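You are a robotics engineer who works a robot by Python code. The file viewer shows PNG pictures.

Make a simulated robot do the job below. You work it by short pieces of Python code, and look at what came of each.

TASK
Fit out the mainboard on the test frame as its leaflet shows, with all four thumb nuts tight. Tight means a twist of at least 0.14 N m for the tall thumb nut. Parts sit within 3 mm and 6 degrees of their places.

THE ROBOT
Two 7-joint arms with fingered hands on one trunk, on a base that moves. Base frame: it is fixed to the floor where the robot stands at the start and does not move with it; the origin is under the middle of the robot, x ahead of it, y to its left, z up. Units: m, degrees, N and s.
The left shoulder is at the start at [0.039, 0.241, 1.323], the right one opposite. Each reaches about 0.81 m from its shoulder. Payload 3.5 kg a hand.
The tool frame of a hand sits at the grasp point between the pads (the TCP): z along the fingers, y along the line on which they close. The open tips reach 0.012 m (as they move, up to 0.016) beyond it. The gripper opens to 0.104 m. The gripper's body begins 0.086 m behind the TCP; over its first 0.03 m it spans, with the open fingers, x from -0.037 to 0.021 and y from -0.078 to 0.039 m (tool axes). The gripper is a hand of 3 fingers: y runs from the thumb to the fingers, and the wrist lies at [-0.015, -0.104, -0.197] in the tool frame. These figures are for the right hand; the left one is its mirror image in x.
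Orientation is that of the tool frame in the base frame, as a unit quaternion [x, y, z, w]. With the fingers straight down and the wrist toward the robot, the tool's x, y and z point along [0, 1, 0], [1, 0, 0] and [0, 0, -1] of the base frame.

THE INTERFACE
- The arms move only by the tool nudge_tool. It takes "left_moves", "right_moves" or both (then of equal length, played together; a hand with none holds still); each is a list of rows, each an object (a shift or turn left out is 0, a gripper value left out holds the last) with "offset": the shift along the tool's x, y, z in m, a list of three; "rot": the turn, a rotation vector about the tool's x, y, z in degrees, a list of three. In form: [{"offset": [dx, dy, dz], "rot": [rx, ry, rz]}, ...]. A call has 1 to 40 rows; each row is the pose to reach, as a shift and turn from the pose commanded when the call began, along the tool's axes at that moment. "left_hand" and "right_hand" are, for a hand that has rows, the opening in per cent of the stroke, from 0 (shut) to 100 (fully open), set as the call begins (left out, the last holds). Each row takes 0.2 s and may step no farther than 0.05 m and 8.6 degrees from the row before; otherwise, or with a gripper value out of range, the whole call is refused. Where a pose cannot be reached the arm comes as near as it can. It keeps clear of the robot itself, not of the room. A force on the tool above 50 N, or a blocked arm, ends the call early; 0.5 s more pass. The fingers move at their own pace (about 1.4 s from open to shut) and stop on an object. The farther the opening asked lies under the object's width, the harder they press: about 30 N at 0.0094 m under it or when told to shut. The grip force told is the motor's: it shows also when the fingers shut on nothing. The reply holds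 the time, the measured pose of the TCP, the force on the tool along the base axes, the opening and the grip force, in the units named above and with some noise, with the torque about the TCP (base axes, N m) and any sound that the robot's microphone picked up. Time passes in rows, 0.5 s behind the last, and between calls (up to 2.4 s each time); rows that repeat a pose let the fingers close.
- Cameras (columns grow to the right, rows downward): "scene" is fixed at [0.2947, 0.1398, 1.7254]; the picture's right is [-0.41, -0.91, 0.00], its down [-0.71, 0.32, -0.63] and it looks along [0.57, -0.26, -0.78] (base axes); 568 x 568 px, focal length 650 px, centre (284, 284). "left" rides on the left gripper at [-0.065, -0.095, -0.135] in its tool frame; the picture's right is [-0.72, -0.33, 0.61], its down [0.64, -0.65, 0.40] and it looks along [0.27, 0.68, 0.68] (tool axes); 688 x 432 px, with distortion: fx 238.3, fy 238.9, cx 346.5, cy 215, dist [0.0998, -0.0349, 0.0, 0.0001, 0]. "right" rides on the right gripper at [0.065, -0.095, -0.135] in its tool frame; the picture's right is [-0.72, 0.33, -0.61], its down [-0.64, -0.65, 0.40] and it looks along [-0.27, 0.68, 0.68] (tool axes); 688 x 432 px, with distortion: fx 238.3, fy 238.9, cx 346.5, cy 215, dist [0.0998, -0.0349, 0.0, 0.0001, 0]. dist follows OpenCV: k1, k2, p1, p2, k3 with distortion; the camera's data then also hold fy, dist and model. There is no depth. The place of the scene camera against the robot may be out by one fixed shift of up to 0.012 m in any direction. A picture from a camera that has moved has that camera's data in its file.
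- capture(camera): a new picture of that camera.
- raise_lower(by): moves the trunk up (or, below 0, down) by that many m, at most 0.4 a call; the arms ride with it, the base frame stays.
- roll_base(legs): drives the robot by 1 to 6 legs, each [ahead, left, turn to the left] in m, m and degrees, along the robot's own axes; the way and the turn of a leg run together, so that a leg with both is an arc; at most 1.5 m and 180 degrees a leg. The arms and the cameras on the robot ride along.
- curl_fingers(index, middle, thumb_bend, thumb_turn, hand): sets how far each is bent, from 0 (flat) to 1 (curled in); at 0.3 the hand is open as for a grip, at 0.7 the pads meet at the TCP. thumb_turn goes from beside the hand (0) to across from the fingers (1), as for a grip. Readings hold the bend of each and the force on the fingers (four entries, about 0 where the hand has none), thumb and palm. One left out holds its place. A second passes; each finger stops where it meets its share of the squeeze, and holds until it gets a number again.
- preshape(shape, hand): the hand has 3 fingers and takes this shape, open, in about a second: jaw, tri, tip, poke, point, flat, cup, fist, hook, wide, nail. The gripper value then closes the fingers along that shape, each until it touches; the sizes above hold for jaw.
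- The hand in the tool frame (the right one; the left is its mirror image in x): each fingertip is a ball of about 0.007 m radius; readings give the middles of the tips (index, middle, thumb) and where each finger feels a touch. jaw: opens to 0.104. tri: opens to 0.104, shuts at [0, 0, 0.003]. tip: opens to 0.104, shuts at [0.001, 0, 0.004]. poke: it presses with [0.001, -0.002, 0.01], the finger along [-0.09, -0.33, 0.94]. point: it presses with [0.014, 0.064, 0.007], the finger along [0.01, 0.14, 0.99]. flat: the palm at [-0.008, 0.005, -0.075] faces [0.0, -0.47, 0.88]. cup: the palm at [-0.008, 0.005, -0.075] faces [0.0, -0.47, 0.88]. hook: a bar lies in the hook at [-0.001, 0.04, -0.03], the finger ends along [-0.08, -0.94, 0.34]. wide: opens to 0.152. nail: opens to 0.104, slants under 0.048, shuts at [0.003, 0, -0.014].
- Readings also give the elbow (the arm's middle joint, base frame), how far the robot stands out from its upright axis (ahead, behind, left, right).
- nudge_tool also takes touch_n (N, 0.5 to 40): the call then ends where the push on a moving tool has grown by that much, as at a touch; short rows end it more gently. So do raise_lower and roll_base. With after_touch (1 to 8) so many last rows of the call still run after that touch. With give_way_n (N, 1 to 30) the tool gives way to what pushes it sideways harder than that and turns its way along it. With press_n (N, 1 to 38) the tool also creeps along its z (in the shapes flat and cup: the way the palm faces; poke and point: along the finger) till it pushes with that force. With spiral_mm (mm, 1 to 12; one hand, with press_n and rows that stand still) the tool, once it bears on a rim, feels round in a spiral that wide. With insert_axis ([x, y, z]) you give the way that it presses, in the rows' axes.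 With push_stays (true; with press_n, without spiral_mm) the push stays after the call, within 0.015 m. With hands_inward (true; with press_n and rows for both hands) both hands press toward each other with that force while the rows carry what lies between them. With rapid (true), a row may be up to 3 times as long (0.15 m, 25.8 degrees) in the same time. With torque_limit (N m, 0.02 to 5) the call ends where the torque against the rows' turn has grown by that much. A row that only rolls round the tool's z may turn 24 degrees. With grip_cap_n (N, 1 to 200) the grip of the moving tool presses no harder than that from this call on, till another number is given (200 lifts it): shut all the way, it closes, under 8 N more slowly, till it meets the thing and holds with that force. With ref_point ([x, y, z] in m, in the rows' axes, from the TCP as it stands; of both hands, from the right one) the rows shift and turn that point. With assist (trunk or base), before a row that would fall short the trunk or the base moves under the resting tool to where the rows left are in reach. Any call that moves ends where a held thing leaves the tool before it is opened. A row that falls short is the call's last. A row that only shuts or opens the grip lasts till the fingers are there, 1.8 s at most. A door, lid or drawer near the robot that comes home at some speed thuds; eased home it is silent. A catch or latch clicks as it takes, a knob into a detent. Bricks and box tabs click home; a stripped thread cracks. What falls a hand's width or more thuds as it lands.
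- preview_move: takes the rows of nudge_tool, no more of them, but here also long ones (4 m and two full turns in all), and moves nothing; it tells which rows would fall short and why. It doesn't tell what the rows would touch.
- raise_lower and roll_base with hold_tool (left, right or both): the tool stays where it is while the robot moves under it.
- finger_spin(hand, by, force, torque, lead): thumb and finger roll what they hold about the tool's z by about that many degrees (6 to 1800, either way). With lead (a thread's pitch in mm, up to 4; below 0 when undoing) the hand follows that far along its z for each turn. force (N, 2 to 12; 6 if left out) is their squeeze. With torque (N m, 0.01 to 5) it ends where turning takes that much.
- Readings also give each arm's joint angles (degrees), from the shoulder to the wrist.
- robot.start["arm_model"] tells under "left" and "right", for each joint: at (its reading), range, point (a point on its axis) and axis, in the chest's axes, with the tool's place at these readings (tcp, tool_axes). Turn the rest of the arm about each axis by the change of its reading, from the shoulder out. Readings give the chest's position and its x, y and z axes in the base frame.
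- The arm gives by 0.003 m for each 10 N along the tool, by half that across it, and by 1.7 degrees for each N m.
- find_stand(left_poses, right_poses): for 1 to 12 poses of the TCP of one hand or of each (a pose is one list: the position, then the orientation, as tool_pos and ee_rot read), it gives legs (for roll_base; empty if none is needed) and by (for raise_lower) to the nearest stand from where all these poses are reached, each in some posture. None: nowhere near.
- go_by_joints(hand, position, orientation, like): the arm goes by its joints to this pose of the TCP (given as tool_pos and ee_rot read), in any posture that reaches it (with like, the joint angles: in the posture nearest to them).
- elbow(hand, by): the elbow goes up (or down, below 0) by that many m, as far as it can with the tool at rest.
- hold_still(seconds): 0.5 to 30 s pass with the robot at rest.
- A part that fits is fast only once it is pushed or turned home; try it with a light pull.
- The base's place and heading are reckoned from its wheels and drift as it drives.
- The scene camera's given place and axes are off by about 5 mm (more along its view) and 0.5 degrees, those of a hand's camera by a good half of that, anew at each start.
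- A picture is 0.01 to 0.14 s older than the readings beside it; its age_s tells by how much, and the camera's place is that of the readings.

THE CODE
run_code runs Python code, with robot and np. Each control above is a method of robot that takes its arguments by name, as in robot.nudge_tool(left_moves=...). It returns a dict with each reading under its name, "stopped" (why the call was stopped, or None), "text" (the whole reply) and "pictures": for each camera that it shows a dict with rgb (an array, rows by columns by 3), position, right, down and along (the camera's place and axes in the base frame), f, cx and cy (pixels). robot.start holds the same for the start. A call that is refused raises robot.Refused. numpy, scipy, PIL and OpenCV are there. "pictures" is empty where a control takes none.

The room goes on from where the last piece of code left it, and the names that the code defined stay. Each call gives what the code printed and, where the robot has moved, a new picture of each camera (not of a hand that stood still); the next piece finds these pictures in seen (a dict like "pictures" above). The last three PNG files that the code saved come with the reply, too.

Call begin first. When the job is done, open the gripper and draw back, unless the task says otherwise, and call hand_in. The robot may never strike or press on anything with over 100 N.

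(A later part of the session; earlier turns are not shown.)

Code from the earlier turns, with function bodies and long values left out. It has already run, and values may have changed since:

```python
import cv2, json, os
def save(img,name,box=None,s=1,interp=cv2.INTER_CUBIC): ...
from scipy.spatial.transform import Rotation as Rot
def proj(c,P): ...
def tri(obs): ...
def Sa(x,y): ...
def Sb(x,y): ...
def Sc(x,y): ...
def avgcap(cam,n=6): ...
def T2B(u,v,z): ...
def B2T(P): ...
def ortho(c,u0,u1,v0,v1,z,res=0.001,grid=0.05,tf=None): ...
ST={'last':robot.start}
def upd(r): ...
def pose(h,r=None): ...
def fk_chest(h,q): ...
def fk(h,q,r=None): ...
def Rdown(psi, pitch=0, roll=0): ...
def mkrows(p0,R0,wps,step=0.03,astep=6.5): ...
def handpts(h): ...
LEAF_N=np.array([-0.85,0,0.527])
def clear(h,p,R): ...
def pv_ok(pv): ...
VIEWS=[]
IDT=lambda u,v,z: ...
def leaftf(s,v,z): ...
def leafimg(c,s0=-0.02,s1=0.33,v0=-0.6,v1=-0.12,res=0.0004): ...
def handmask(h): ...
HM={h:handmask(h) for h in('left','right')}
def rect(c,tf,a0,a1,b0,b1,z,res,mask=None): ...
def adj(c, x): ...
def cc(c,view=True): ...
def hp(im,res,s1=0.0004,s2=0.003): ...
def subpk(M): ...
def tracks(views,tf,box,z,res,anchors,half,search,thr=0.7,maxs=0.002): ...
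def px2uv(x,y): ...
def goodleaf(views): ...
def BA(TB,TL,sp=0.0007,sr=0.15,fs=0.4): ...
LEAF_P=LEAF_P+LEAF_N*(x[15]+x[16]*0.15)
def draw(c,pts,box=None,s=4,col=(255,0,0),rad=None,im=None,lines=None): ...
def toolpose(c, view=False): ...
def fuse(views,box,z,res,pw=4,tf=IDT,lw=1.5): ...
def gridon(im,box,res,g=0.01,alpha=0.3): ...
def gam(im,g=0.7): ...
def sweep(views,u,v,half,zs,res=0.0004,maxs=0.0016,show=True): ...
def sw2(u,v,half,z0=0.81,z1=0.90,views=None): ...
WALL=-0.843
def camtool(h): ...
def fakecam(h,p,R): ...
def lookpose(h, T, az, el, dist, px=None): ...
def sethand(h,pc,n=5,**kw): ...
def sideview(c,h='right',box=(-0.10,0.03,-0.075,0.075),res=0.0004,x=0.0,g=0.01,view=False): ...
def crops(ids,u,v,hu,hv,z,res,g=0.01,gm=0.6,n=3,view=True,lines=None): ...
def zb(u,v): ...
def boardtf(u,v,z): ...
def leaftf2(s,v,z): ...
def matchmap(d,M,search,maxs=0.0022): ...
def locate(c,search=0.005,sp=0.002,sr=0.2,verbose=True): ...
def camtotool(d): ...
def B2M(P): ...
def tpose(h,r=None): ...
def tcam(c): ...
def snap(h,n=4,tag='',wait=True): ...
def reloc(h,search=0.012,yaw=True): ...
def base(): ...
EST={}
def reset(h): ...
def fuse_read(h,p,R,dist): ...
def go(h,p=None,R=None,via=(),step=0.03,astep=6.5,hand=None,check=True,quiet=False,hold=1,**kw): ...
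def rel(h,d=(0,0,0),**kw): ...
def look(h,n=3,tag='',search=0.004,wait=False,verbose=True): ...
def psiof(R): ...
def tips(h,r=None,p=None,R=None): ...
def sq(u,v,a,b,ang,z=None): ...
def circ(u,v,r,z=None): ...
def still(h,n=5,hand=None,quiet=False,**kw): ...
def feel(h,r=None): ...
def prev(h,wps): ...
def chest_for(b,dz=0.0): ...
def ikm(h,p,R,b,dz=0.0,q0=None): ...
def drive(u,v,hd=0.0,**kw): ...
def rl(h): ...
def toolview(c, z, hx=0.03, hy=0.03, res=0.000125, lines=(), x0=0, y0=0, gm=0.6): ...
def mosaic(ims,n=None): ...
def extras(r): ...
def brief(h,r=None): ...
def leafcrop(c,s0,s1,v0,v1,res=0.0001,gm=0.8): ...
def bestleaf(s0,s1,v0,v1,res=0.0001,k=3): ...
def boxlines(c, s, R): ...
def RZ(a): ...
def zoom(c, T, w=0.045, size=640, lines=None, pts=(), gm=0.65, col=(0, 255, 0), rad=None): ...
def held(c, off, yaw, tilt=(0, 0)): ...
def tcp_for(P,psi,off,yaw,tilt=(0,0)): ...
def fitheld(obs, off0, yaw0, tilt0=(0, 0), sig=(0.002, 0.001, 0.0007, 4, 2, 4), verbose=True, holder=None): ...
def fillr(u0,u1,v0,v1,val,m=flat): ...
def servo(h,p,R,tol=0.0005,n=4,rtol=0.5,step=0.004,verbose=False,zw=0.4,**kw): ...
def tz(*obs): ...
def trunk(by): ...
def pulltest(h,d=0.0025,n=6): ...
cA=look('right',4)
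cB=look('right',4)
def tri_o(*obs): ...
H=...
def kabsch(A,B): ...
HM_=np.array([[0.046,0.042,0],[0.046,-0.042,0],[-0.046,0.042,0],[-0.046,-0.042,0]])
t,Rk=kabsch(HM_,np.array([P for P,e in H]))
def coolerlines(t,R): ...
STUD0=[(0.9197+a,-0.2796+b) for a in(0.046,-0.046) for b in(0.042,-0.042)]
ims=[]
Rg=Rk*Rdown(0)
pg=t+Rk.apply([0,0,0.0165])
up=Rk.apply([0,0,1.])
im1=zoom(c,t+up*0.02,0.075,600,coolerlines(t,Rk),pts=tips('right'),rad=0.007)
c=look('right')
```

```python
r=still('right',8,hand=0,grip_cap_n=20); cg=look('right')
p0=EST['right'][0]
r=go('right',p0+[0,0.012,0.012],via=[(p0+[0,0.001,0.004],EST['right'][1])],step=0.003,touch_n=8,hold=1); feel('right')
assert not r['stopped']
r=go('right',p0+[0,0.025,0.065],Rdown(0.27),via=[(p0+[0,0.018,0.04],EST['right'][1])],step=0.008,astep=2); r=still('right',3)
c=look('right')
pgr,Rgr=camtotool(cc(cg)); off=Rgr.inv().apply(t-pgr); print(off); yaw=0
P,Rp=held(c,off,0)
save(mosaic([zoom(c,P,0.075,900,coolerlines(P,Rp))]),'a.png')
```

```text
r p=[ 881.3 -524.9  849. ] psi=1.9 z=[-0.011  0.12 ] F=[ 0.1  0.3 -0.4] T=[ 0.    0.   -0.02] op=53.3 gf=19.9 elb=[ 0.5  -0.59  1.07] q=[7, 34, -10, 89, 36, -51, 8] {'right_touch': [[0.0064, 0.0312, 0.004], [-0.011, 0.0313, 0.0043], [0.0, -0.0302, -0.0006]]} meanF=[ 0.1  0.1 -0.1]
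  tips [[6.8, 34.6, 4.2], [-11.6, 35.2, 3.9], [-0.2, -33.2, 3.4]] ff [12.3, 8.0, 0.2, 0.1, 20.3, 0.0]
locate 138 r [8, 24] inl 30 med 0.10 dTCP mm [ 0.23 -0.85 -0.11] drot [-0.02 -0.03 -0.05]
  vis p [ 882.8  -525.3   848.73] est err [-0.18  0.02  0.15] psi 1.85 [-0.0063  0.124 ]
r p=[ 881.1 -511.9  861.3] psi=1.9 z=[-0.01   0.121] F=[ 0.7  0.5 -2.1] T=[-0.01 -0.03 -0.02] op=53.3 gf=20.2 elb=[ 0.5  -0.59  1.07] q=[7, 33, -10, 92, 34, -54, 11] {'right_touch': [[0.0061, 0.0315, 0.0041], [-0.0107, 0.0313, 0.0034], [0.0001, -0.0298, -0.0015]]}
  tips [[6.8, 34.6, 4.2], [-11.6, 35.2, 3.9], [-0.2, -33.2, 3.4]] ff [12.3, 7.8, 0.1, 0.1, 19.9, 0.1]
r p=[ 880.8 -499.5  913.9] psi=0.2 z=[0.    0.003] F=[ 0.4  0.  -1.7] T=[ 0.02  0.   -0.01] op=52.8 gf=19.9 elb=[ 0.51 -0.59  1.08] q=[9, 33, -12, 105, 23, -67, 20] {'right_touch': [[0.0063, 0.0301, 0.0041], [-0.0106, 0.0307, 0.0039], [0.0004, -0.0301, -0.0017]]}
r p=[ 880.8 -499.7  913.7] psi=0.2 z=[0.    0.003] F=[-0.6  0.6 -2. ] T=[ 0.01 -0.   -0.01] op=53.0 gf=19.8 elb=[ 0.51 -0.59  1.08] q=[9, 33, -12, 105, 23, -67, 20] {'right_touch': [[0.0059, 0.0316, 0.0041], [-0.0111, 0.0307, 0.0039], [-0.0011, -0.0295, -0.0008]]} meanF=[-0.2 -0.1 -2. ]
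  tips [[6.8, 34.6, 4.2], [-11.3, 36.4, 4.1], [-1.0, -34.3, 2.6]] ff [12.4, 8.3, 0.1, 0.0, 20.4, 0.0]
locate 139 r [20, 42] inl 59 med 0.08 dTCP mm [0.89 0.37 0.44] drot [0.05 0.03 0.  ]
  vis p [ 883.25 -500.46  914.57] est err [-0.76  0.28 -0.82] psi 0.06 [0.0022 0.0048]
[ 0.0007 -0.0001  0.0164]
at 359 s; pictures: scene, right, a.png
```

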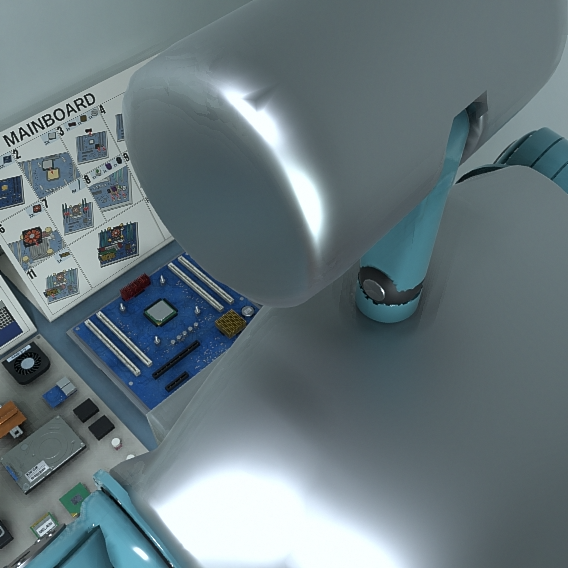

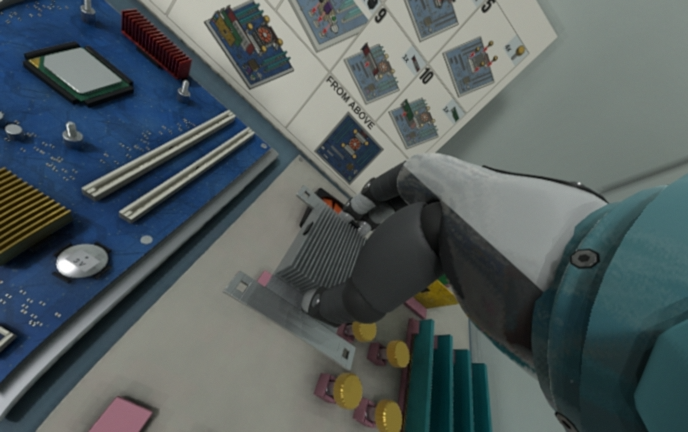

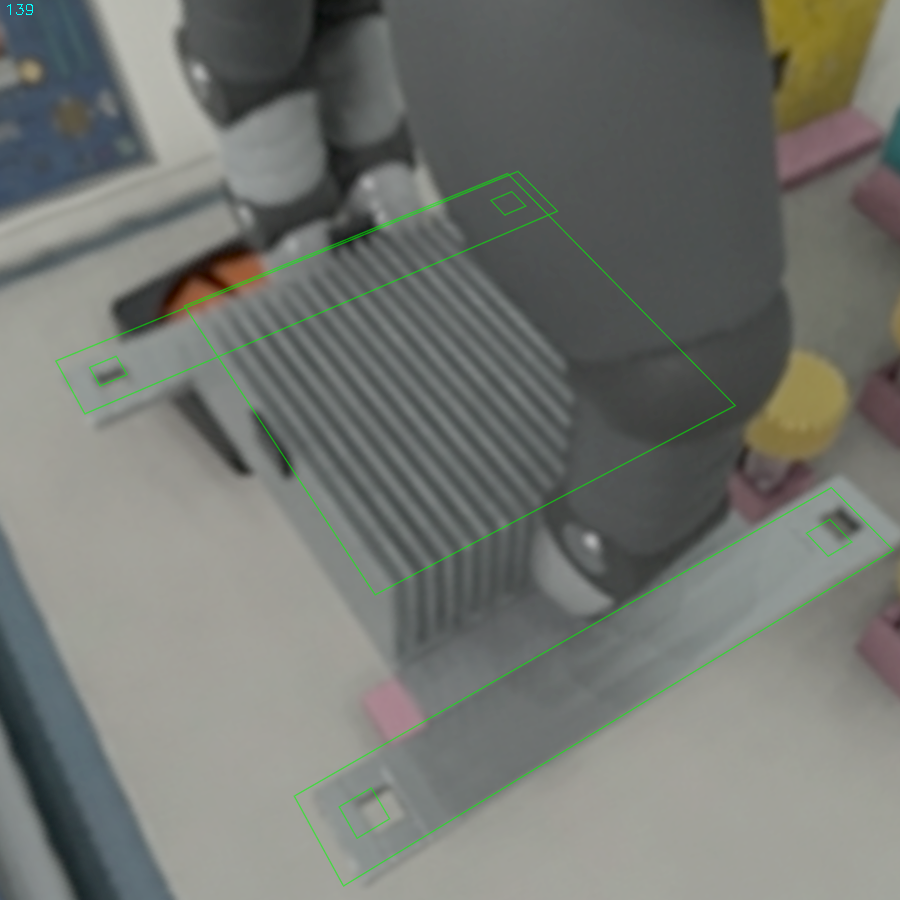

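```python
def handcloud(h,opening=0.104):
    s=1 if h=='right' else -1; o=opening/2; P=[]
    def seg(a,b,r):
        for k in np.linspace(0,1,4): P.append(list((np.array(a)*(1-k)+np.array(b)*k)*[s,1,1])+[r])
    for x in(0.006,-0.011):
        seg((x,o+0.007,0.004),(x,0.032+0.33*o*2*0.95,-0.035),0.009); seg((x,0.032+0.31*o*2,-0.035),(x,0.035,-0.085),0.01)
    seg((0,-o-0.007,0.003),(0,-0.03-0.25*o*2,-0.05),0.01); seg((0,-0.035,-0.06),(0,-0.03,-0.09),0.022)
    seg((-0.008,0.015,-0.095),(-0.008,-0.05,-0.125),0.03); seg((-0.01,-0.06,-0.14),(-0.015,-0.104,-0.197),0.048)
    seg((0.02,-0.08,-0.14),(0.068,-0.098,-0.138),0.018)
    return np.array(P)
def gap(pl,Rl,ol,pr,Rr,orr):
    A=handcloud('left',ol); B=handcloud('right',orr); a=Rl.apply(A[:,:3])+pl; b=Rr.apply(B[:,:3])+pr
    return (np.linalg.norm(a[:,None]-b[None],axis=2)-A[:,3:]-B[:,3]).min()
FREE={h:cv2.distanceTransform(HM[h],cv2.DIST_L2,3) for h in HM}
def findlook(h,T,az,el,other,zmin=0.90,op=0.0,rad=0.03,n=6000,mingap=0.045,seed=0,wang=0.004):
    rng=np.random.default_rng(seed); T=np.array(T,float); C=[]; po,Ro,oo=other; cl=handcloud(h,op)
    for i in range(n):
        px=(rng.uniform(20,668),rng.uniform(20,412)); a=az+rng.normal()*15; e=el+rng.normal()*8; dist=rng.uniform(0.13,0.33)
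        if FREE[h][int(px[1]),int(px[0])]<rad/dist*260: continue
        p,R=lookpose(h,T,a,e,dist,px); Q=R.apply(cl[:,:3])+p
        if (Q[:,2]-cl[:,3]).min()<zmin or ((Q-LEAF_P)@LEAF_N-cl[:,3]).min()<0.035 or (Q[:,1]-cl[:,3]).min()<WALL+0.04: continue
        g=gap(p,R,op,po,Ro,oo) if h=='left' else gap(po,Ro,oo,p,R,op)
        if g<mingap: continue
        r2=((px[0]-346)**2+(px[1]-215)**2)/238**2
        C.append((dist/np.sqrt(1+r2)+wang*np.hypot((a-az)*0.5,e-el),p,R,px,a,e,dist,g))
    C.sort(key=lambda k:k[0]); dz=ST['last']['chest position'][2]-1.3245
    for k in C[:25]:
        m=ikm(h,k[1],k[2],base(),dz,ST['last'][h+'_joint angles'])
        if m['err']<0.5 and m['marg']>=12:
            print('look pose',np.round(k[1],3),'psi %.0f'%psiof(k[2]),np.round(k[2].as_matrix()[:,2],2),'px',np.round(k[3]),'az %.0f el %.0f d %.2f gap %.3f'%k[4:],m); return k[1],k[2]
    print('no look pose',len(C))
COS=np.array([0.9197,-0.2796,0.856])
p,R=tcp_for(COS+[0,0,0.035],0.27,off,0)
r=go('right',p,R,via=[([0.90,-0.40,0.925],Rdown(0.27))],step=0.015); c=look('right')
pl,Rl=findlook('left',COS+[0,0.03,0.025],-90,25,(EST['right'][0],EST['right'][1],0.055),zmin=0.89,rad=0.05)
```

```text
r p=[ 916.3 -279.1  905.2] psi=0.4 z=[-0.005 -0.006] F=[ 0.6 -0.4 -1.4] T=[0.   0.01 0.  ] op=52.7 gf=20.2 elb=[ 0.6  -0.47  1.06] q=[28, 12, -41, 92, 1, -76, 42] {'right_touch': [[0.0059, 0.0317, 0.0046], [-0.0106, 0.0306, 0.0048], [0.0, -0.0295, -0.0014]]}
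locate 140 r [24, 44] inl 68 med 0.10 dTCP mm [ 1.04  0.59 -0.  ] drot [-0.03  0.08 -0.06]
  vis p [ 918.89 -279.66  906.25] est err [-0.77 -0.1   0.1 ] psi 0.18 [-0.0021 -0.0034]
look pose [ 1.017 -0.163  0.96 ] psi -25 [ 0.13 -0.81 -0.57] px [578. 360.] az -81 el 34 d 0.23 gap 0.097 {'err': 0.0, 'marg': 21, 'q': [58, 10, -85, 24, 12, 48, 82], 'elb': [0.7, 0.08, 1.15]}
at 362 s; pictures: scene, right
```

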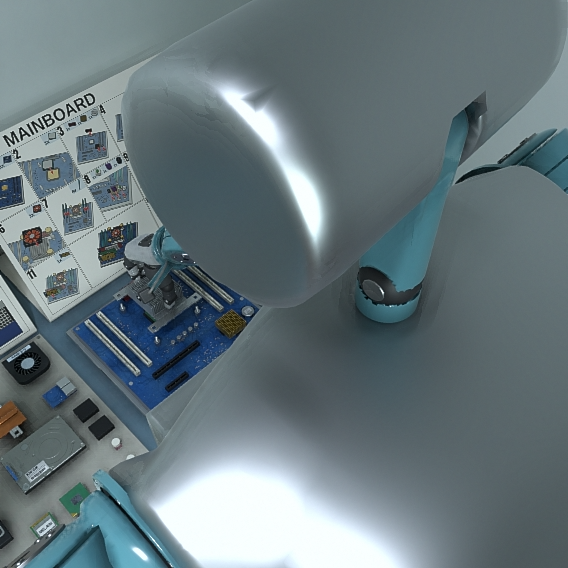

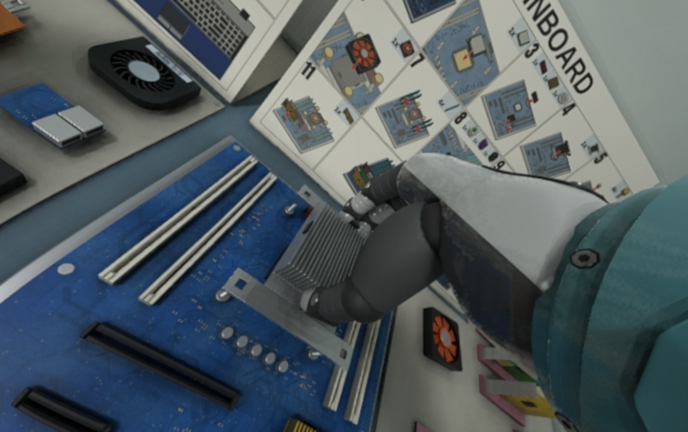

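```python
def findlook(h,T,az,el,other,zmin=0.90,op=0.0,rad=0.03,n=6000,mingap=0.045,seed=0,wang=0.004,zc=0.8):
    rng=np.random.default_rng(seed); T=np.array(T,float); C=[]; po,Ro,oo=other; cl=handcloud(h,op)
    for i in range(n):
        px=(rng.uniform(20,668),rng.uniform(20,412)); a=az+rng.normal()*15; e=el+rng.normal()*8; dist=rng.uniform(0.13,0.33)
        if FREE[h][int(px[1]),int(px[0])]<rad/dist*260: continue
        p,R=lookpose(h,T,a,e,dist,px)
        if R.as_matrix()[2,2]>-zc: continue
        Q=R.apply(cl[:,:3])+p
        if (Q[:,2]-cl[:,3]).min()<zmin or ((Q-LEAF_P)@LEAF_N-cl[:,3]).min()<0.035 or (Q[:,1]-cl[:,3]).min()<WALL+0.04: continue
        g=gap(p,R,op,po,Ro,oo) if h=='left' else gap(po,Ro,oo,p,R,op)
        if g<mingap: continue
        r2=((px[0]-346)**2+(px[1]-215)**2)/238**2
        C.append((dist/np.sqrt(1+r2)+wang*np.hypot((a-az)*0.5,e-el),p,R,px,a,e,dist,g))
    C.sort(key=lambda k:k[0]); dz=ST['last']['chest position'][2]-1.3245
    for k in C[:25]:
        m=ikm(h,k[1],k[2],base(),dz,ST['last'][h+'_joint angles'])
        if m['err']<0.5 and m['marg']>=12 and m['q'][5]<-20:
            print('look pose',np.round(k[1],3),'psi %.0f'%psiof(k[2]),np.round(k[2].as_matrix()[:,2],2),'px',np.round(k[3]),'az %.0f el %.0f d %.2f gap %.3f'%k[4:],m); return k[1],k[2]
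    print('no look pose',len(C))
pl,Rl=findlook('left',COS+[0,0.03,0.025],-90,28,(EST['right'][0],EST['right'][1],0.055),zmin=0.89,rad=0.045)
reset('left'); print(brief('left'))
r=go('left',pl+[-0.02,0.06,0.03],Rl,hand=0); r=go('left',pl,Rl,step=0.02)
cl=look('left',4); c=look('right',4)
P,Rp=held(c,off,0)
save(mosaic([zoom(c,P,0.07,750,coolerlines(P,Rp)),zoom(cl,P,0.07,750,coolerlines(P,Rp))]),'a.png')
```

```text
look pose [ 0.984 -0.009  0.909] psi -25 [ 0.04 -0.2  -0.98] px [638.  52.] az -78 el 31 d 0.30 gap 0.179 {'err': 0.0, 'marg': 50, 'q': [38, 28, -39, 73, 54, -46, -4], 'elb': [0.62, 0.18, 1.11]}
l p=[ 854.8   20.3 1028.8] psi=-30.1 z=[-0.005  0.002] F=[-0.  -0.3 -0.2] T=[-0.01  0.   -0.03] op=103.5 gf=0.2 elb=[0.57 0.27 1.15] q=[32, 48, -35, 120, 48, -73, 17]
l p=[963.5  51.4 941.3] psi=-24.9 z=[ 0.048 -0.2  ] F=[-0.2 -0.3  0.2] T=[0.   0.   0.04] op=56.6 gf=0.1 elb=[0.6  0.23 1.13] q=[34, 38, -34, 82, 60, -49, -6] {'right_touch': [[0.006, 0.0313, 0.0038], [-0.0114, 0.0309, 0.0046], [0.0, -0.0307, -0.0013]]}
l p=[984.6  -8.4 909. ] psi=-24.9 z=[ 0.04  -0.203] F=[ 0.2 -0.2  0.7] T=[ 0.04 -0.03 -0.02] op=10.0 gf=0.0 elb=[0.62 0.18 1.11] q=[37, 27, -38, 73, 53, -45, -4] {'right_touch': [[0.0061, 0.0315, 0.0039], [-0.0109, 0.0305, 0.0043], [0.0013, -0.0313, -0.0016]]}
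locate 141 l [4, 35] inl 37 med 0.15 dTCP mm [ 1.97 -0.49 -1.33] drot [ 0.02  0.07 -0.15]
  vis p [986.67  -8.17 907.54] est err [-2.54 -0.31  1.44] psi -25.11 [ 0.0357 -0.2032]
locate 142 r [23, 44] inl 67 med 0.09 dTCP mm [ 1.51  0.74 -1.16] drot [ 0.02  0.03 -0.17]
  vis p [ 919.12 -279.67  906.1 ] est err [-0.23  0.01  0.14] psi 0.25 [-0.0019 -0.0007]
at 366 s; pictures: scene, left, a.png
```

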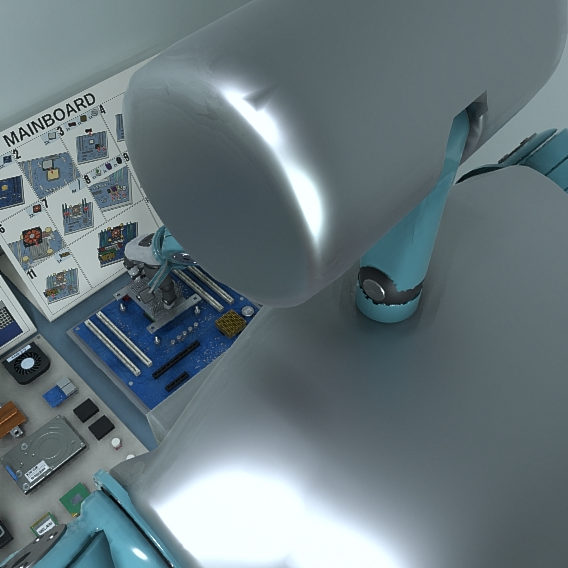

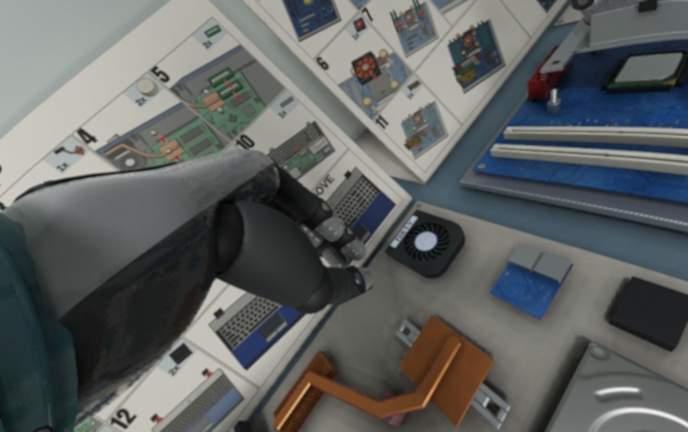

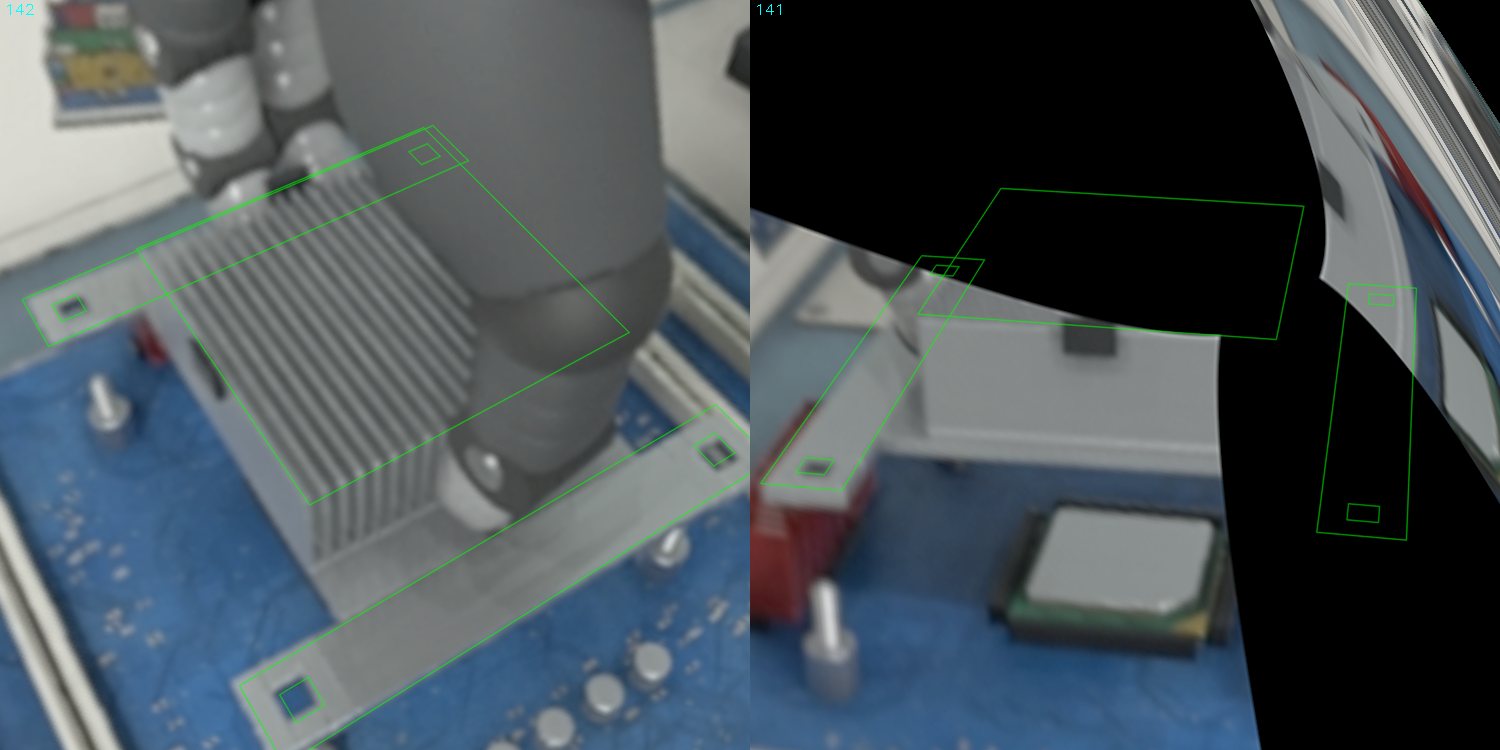

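```python
obs=[(c,HM_[0],(70,308)),(c,HM_[2],(297,696)),(c,HM_[3],(716,453)),(cl,HM_[0],(66,467))]
off,yaw,tilt=fitheld(obs,off,0,sig=(0.002,0.001,0.0007,3,2,2),holder=c)
p,R=tcp_for(COS+[0,0,0.016],0.27,off,yaw,tilt); c=servo('right',p,R,tol=0.0005,rtol=0.4)
P,Rp=held(c,off,yaw,tilt); cl=look('left',4,verbose=False)
STUD=[COS*[1,1,0]+RZ(0.27).apply(m) for m in HM_]
SL_=[[s+[0,0,0.852],s+[0,0,0.8655]] for s in STUD]
save(mosaic([zoom(c,P,0.07,750,coolerlines(P,Rp)+SL_),zoom(cl,P+[0.02,0.02,0],0.05,750,coolerlines(P,Rp)+SL_)]),'a.png')
```

```text
off mm [ 0.82 -0.46 16.37] yaw -0.63 tilt [0.89 1.37] res [ 0.3 -0.   0.1  0.3 -0.3 -0.2 -0.3 -0.1]
servo 1 p [ 919.96 -279.79  889.02] err [0.18 0.38 0.63] rot [-0.   -0.06 -0.2 ] F [ 0.3 -0.5 -2.1]
at 367 s; pictures: scene, right, left, a.png
```

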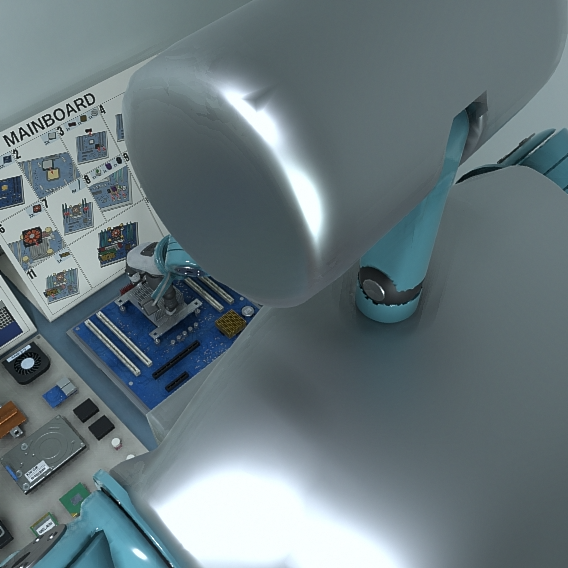

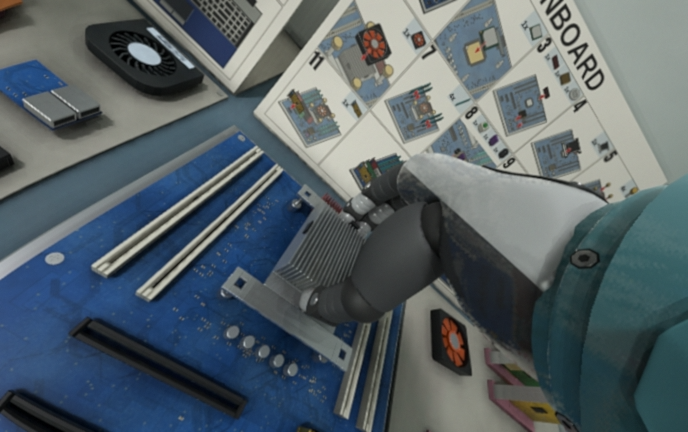

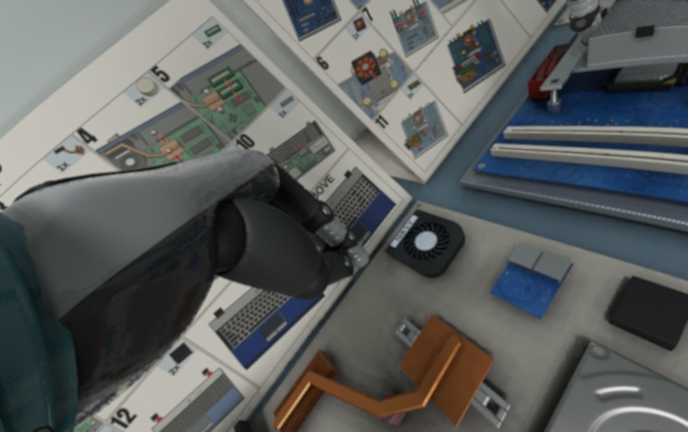

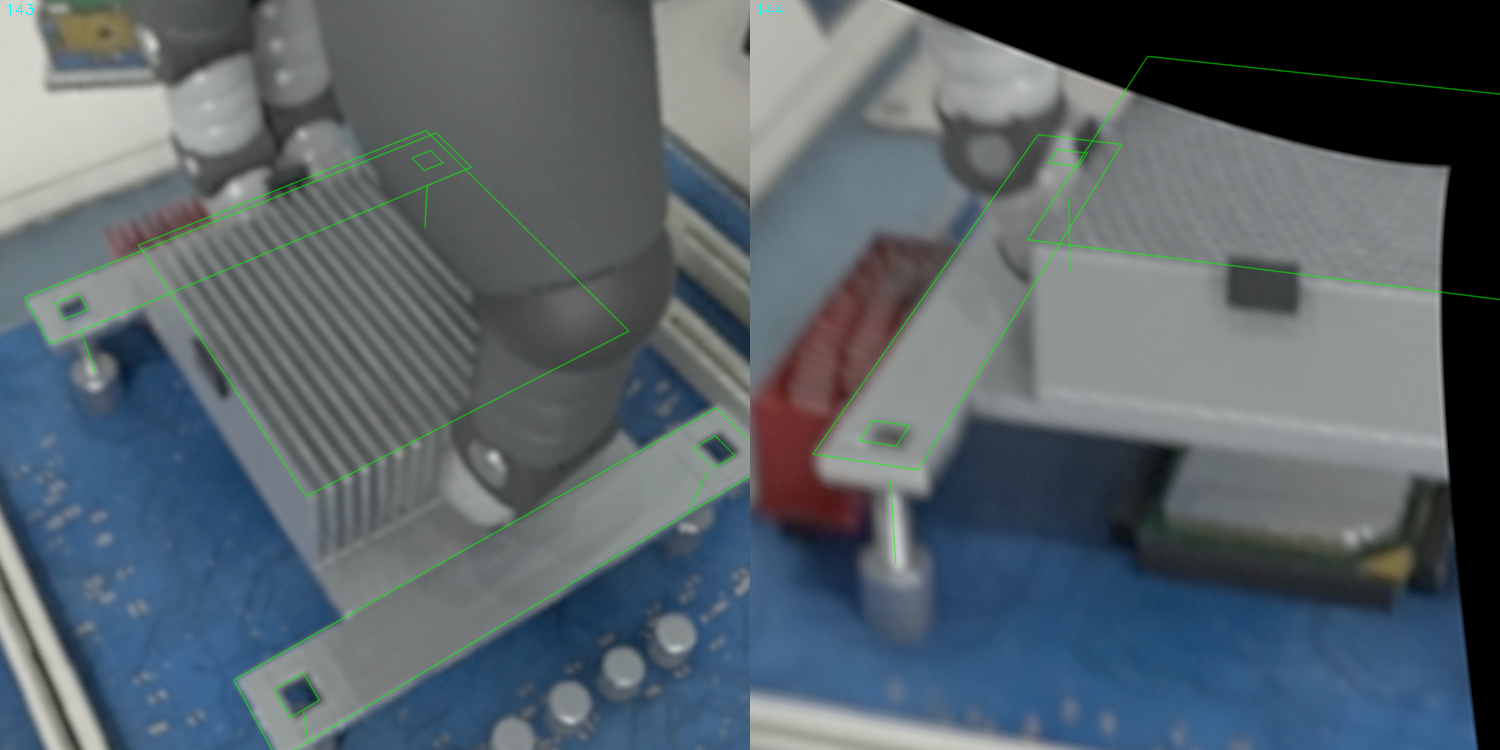

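```python
p,R=tcp_for(COS+[0,0,-0.004],0.27,off,yaw,tilt)
r=go('right',p,R,step=0.001,touch_n=5,hold=0); c=look('right'); feel('right'); cl=look('left',4,verbose=False)
P,Rp=held(c,off,yaw,tilt); print('part',P*1e3)
save(mosaic([zoom(c,P,0.07,750,coolerlines(COS,RZ(0.27))+SL_),zoom(cl,P+[0.02,0.02,0],0.05,750,coolerlines(COS,RZ(0.27))+SL_)]),'a.png')
```

```text
r p=[ 917.  -281.7  871.4] psi=1.1 z=[ 0.029 -0.016] F=[-0.5  1.3 -0.8] T=[-0.04 -0.05 -0.07] op=52.4 gf=19.4 elb=[ 0.59 -0.47  1.06] q=[26, 12, -43, 87, -2, -68, 43] STOP stopped in row 21 (right hand): touch {'right_touch': [[0.0065, 0.0313, 0.0026], [-0.011, 0.03, 0.0042], [0.0001, -0.031, -0.0012]]}
locate 145 r [24, 43] inl 67 med 0.10 dTCP mm [ 0.53 -0.24 -0.04] drot [-0.15  0.04 -0.1 ]
  vis p [ 919.7  -280.29  871.6 ] est err [-2.75 -1.43 -0.23] psi 0.98 [ 0.0313 -0.0157]
  tips [[6.8, 34.6, 4.2], [-11.4, 35.1, 4.4], [-0.2, -34.3, 3.1]] ff [13.3, 8.1, 0.0, 0.0, 21.2, 0.1]
part [ 919.7395 -279.7297  855.2145]
at 372 s; pictures: scene, right, a.png
```

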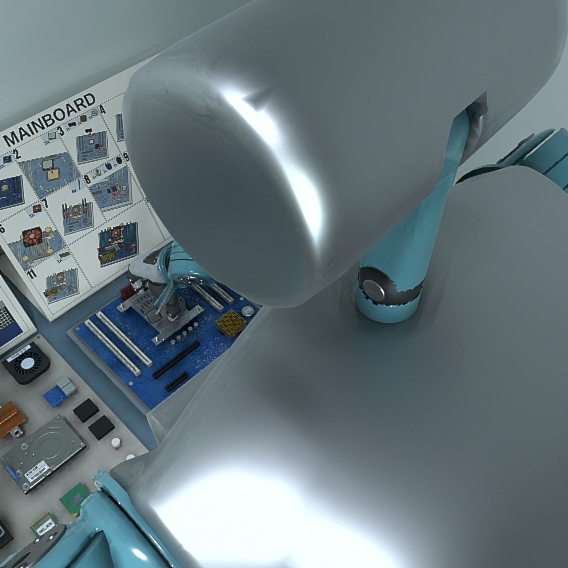

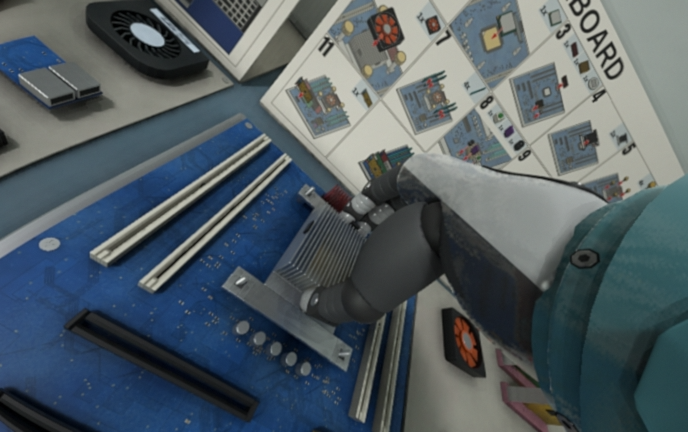

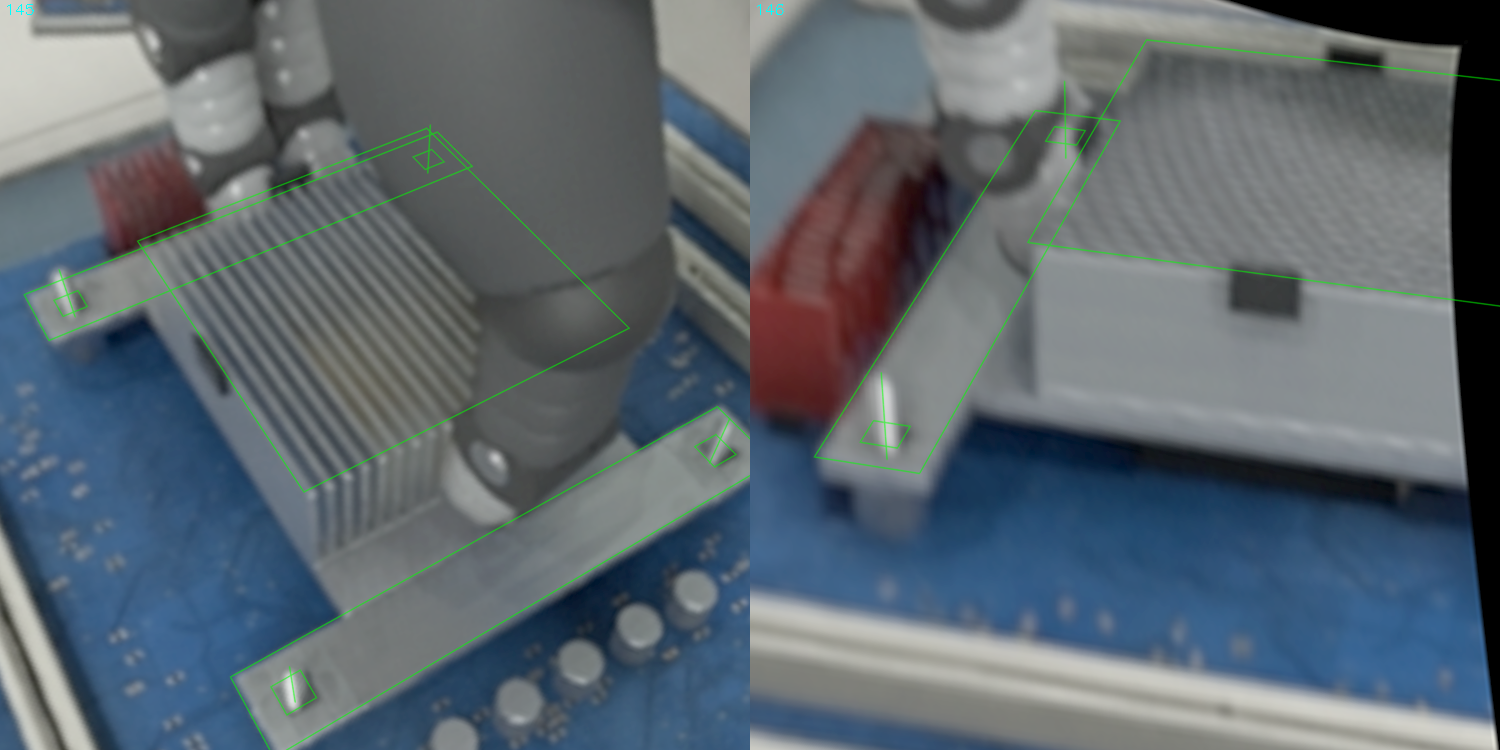

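```python
r=still('right',6,press_n=10); c=look('right')
r=rel('right',(0,0,0.003),step=0.001); r=still('right',5,hand=66)
r=rel('right',(0,0,0.05),step=0.01)
r=go('right',[0.92,-0.40,0.94],Rdown(-15),hand=35); c=look('right')
save(mosaic([zoom(c,COS,0.075,700,coolerlines(COS-[0,0,0.0008],RZ(0.27))+SL_)]),'a.png')
NUTS={'NL':(0.829,-0.5825),'FL':(0.8795,-0.5825),'NR':(0.829,-0.6325),'FR':(0.8795,-0.6325)}
save(mosaic([zoom(VIEWS[i],[u,v,0.842],0.028,350) for (u,v) in NUTS.values() for i in (137,63,29,134)],4),'b.png')
save(crops([20,134,133,22],0.854,-0.6075,0.042,0.042,0.860,0.00014,n=2),'c.png')
```

```text
r p=[ 918.  -280.5  870.3] psi=1.5 z=[ 0.026 -0.023] F=[-1.4 -0.4  6.9] T=[ 0.02 -0.07 -0.11] op=52.4 gf=20.0 elb=[ 0.59 -0.47  1.06] q=[26, 11, -43, 86, -2, -68, 43] {'right_touch': [[0.0059, 0.0305, 0.0027], [-0.0108, 0.0299, 0.0042], [0.0005, -0.0304, 0.0008]]} meanF=[-1.   0.3  6.5]
  tips [[5.5, 34.3, 4.3], [-11.4, 35.1, 4.4], [0.3, -35.0, 3.0]] ff [13.3, 8.1, 0.0, 0.1, 21.9, 0.1]
locate 147 r [24, 43] inl 66 med 0.14 dTCP mm [0.89 0.47 1.1 ] drot [-0.05  0.09 -0.19]
  vis p [ 920.07 -280.06  870.93] est err [-2.05 -0.46 -0.66] psi 1.31 [ 0.0312 -0.0204]
r p=[ 918.  -280.5  870.5] psi=1.6 z=[ 0.028 -0.024] F=[-0.3  0.4  3.1] T=[-0.01 -0.08 -0.09] op=52.4 gf=19.9 elb=[ 0.59 -0.47  1.06] q=[26, 11, -43, 87, -2, -68, 43] {'right_touch': [[0.0058, 0.03, 0.0029], [-0.0113, 0.0302, 0.0043], [0.0, -0.0304, -0.001]]}
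r p=[ 918.1 -280.3  870.5] psi=1.6 z=[ 0.028 -0.024] F=[ 0.5 -0.2  0.3] T=[-0.   -0.01  0.02] op=68.5 gf=0.1 elb=[ 0.59 -0.47  1.06] q=[26, 11, -43, 87, -2, -68, 43] meanF=[ 0.3  0.1 -0. ]
  tips [[6.9, 40.8, 4.1], [-11.1, 40.5, 4.2], [0.1, -42.8, 2.4]] ff [0.1, 0.0, 0.0, 0.0, 0.0, 0.1]
  (off aim by [-2.9  0.1 -4.1] mm 0.7 deg)
r p=[ 917.1 -280.   919.6] psi=1.6 z=[ 0.02  -0.018] F=[ 0.7  0.5 -0.3] T=[-0.05 -0.01 -0.03] op=68.5 gf=0.1 elb=[ 0.6  -0.47  1.07] q=[28, 12, -41, 95, 0, -77, 40]
r p=[ 920.1 -401.4  940. ] psi=-15.2 z=[-0.001 -0.003] F=[-0.7  0.1 -0.1] T=[-0.03  0.02  0.03] op=34.4 gf=0.0 elb=[ 0.58 -0.53  1.07] q=[25, 22, -29, 101, 3, -83, 46]
locate 148 r [24, 56] inl 77 med 0.09 dTCP mm [ 1.31 -0.08  0.26] drot [-0.05 -0.05 -0.02]
  vis p [ 921.75 -401.19  940.34] est err [-1.72  0.41 -0.35] psi -15.22 [ 0.002  -0.0016]
at 380 s; pictures: scene, right, a.png, b.png, c.png
```

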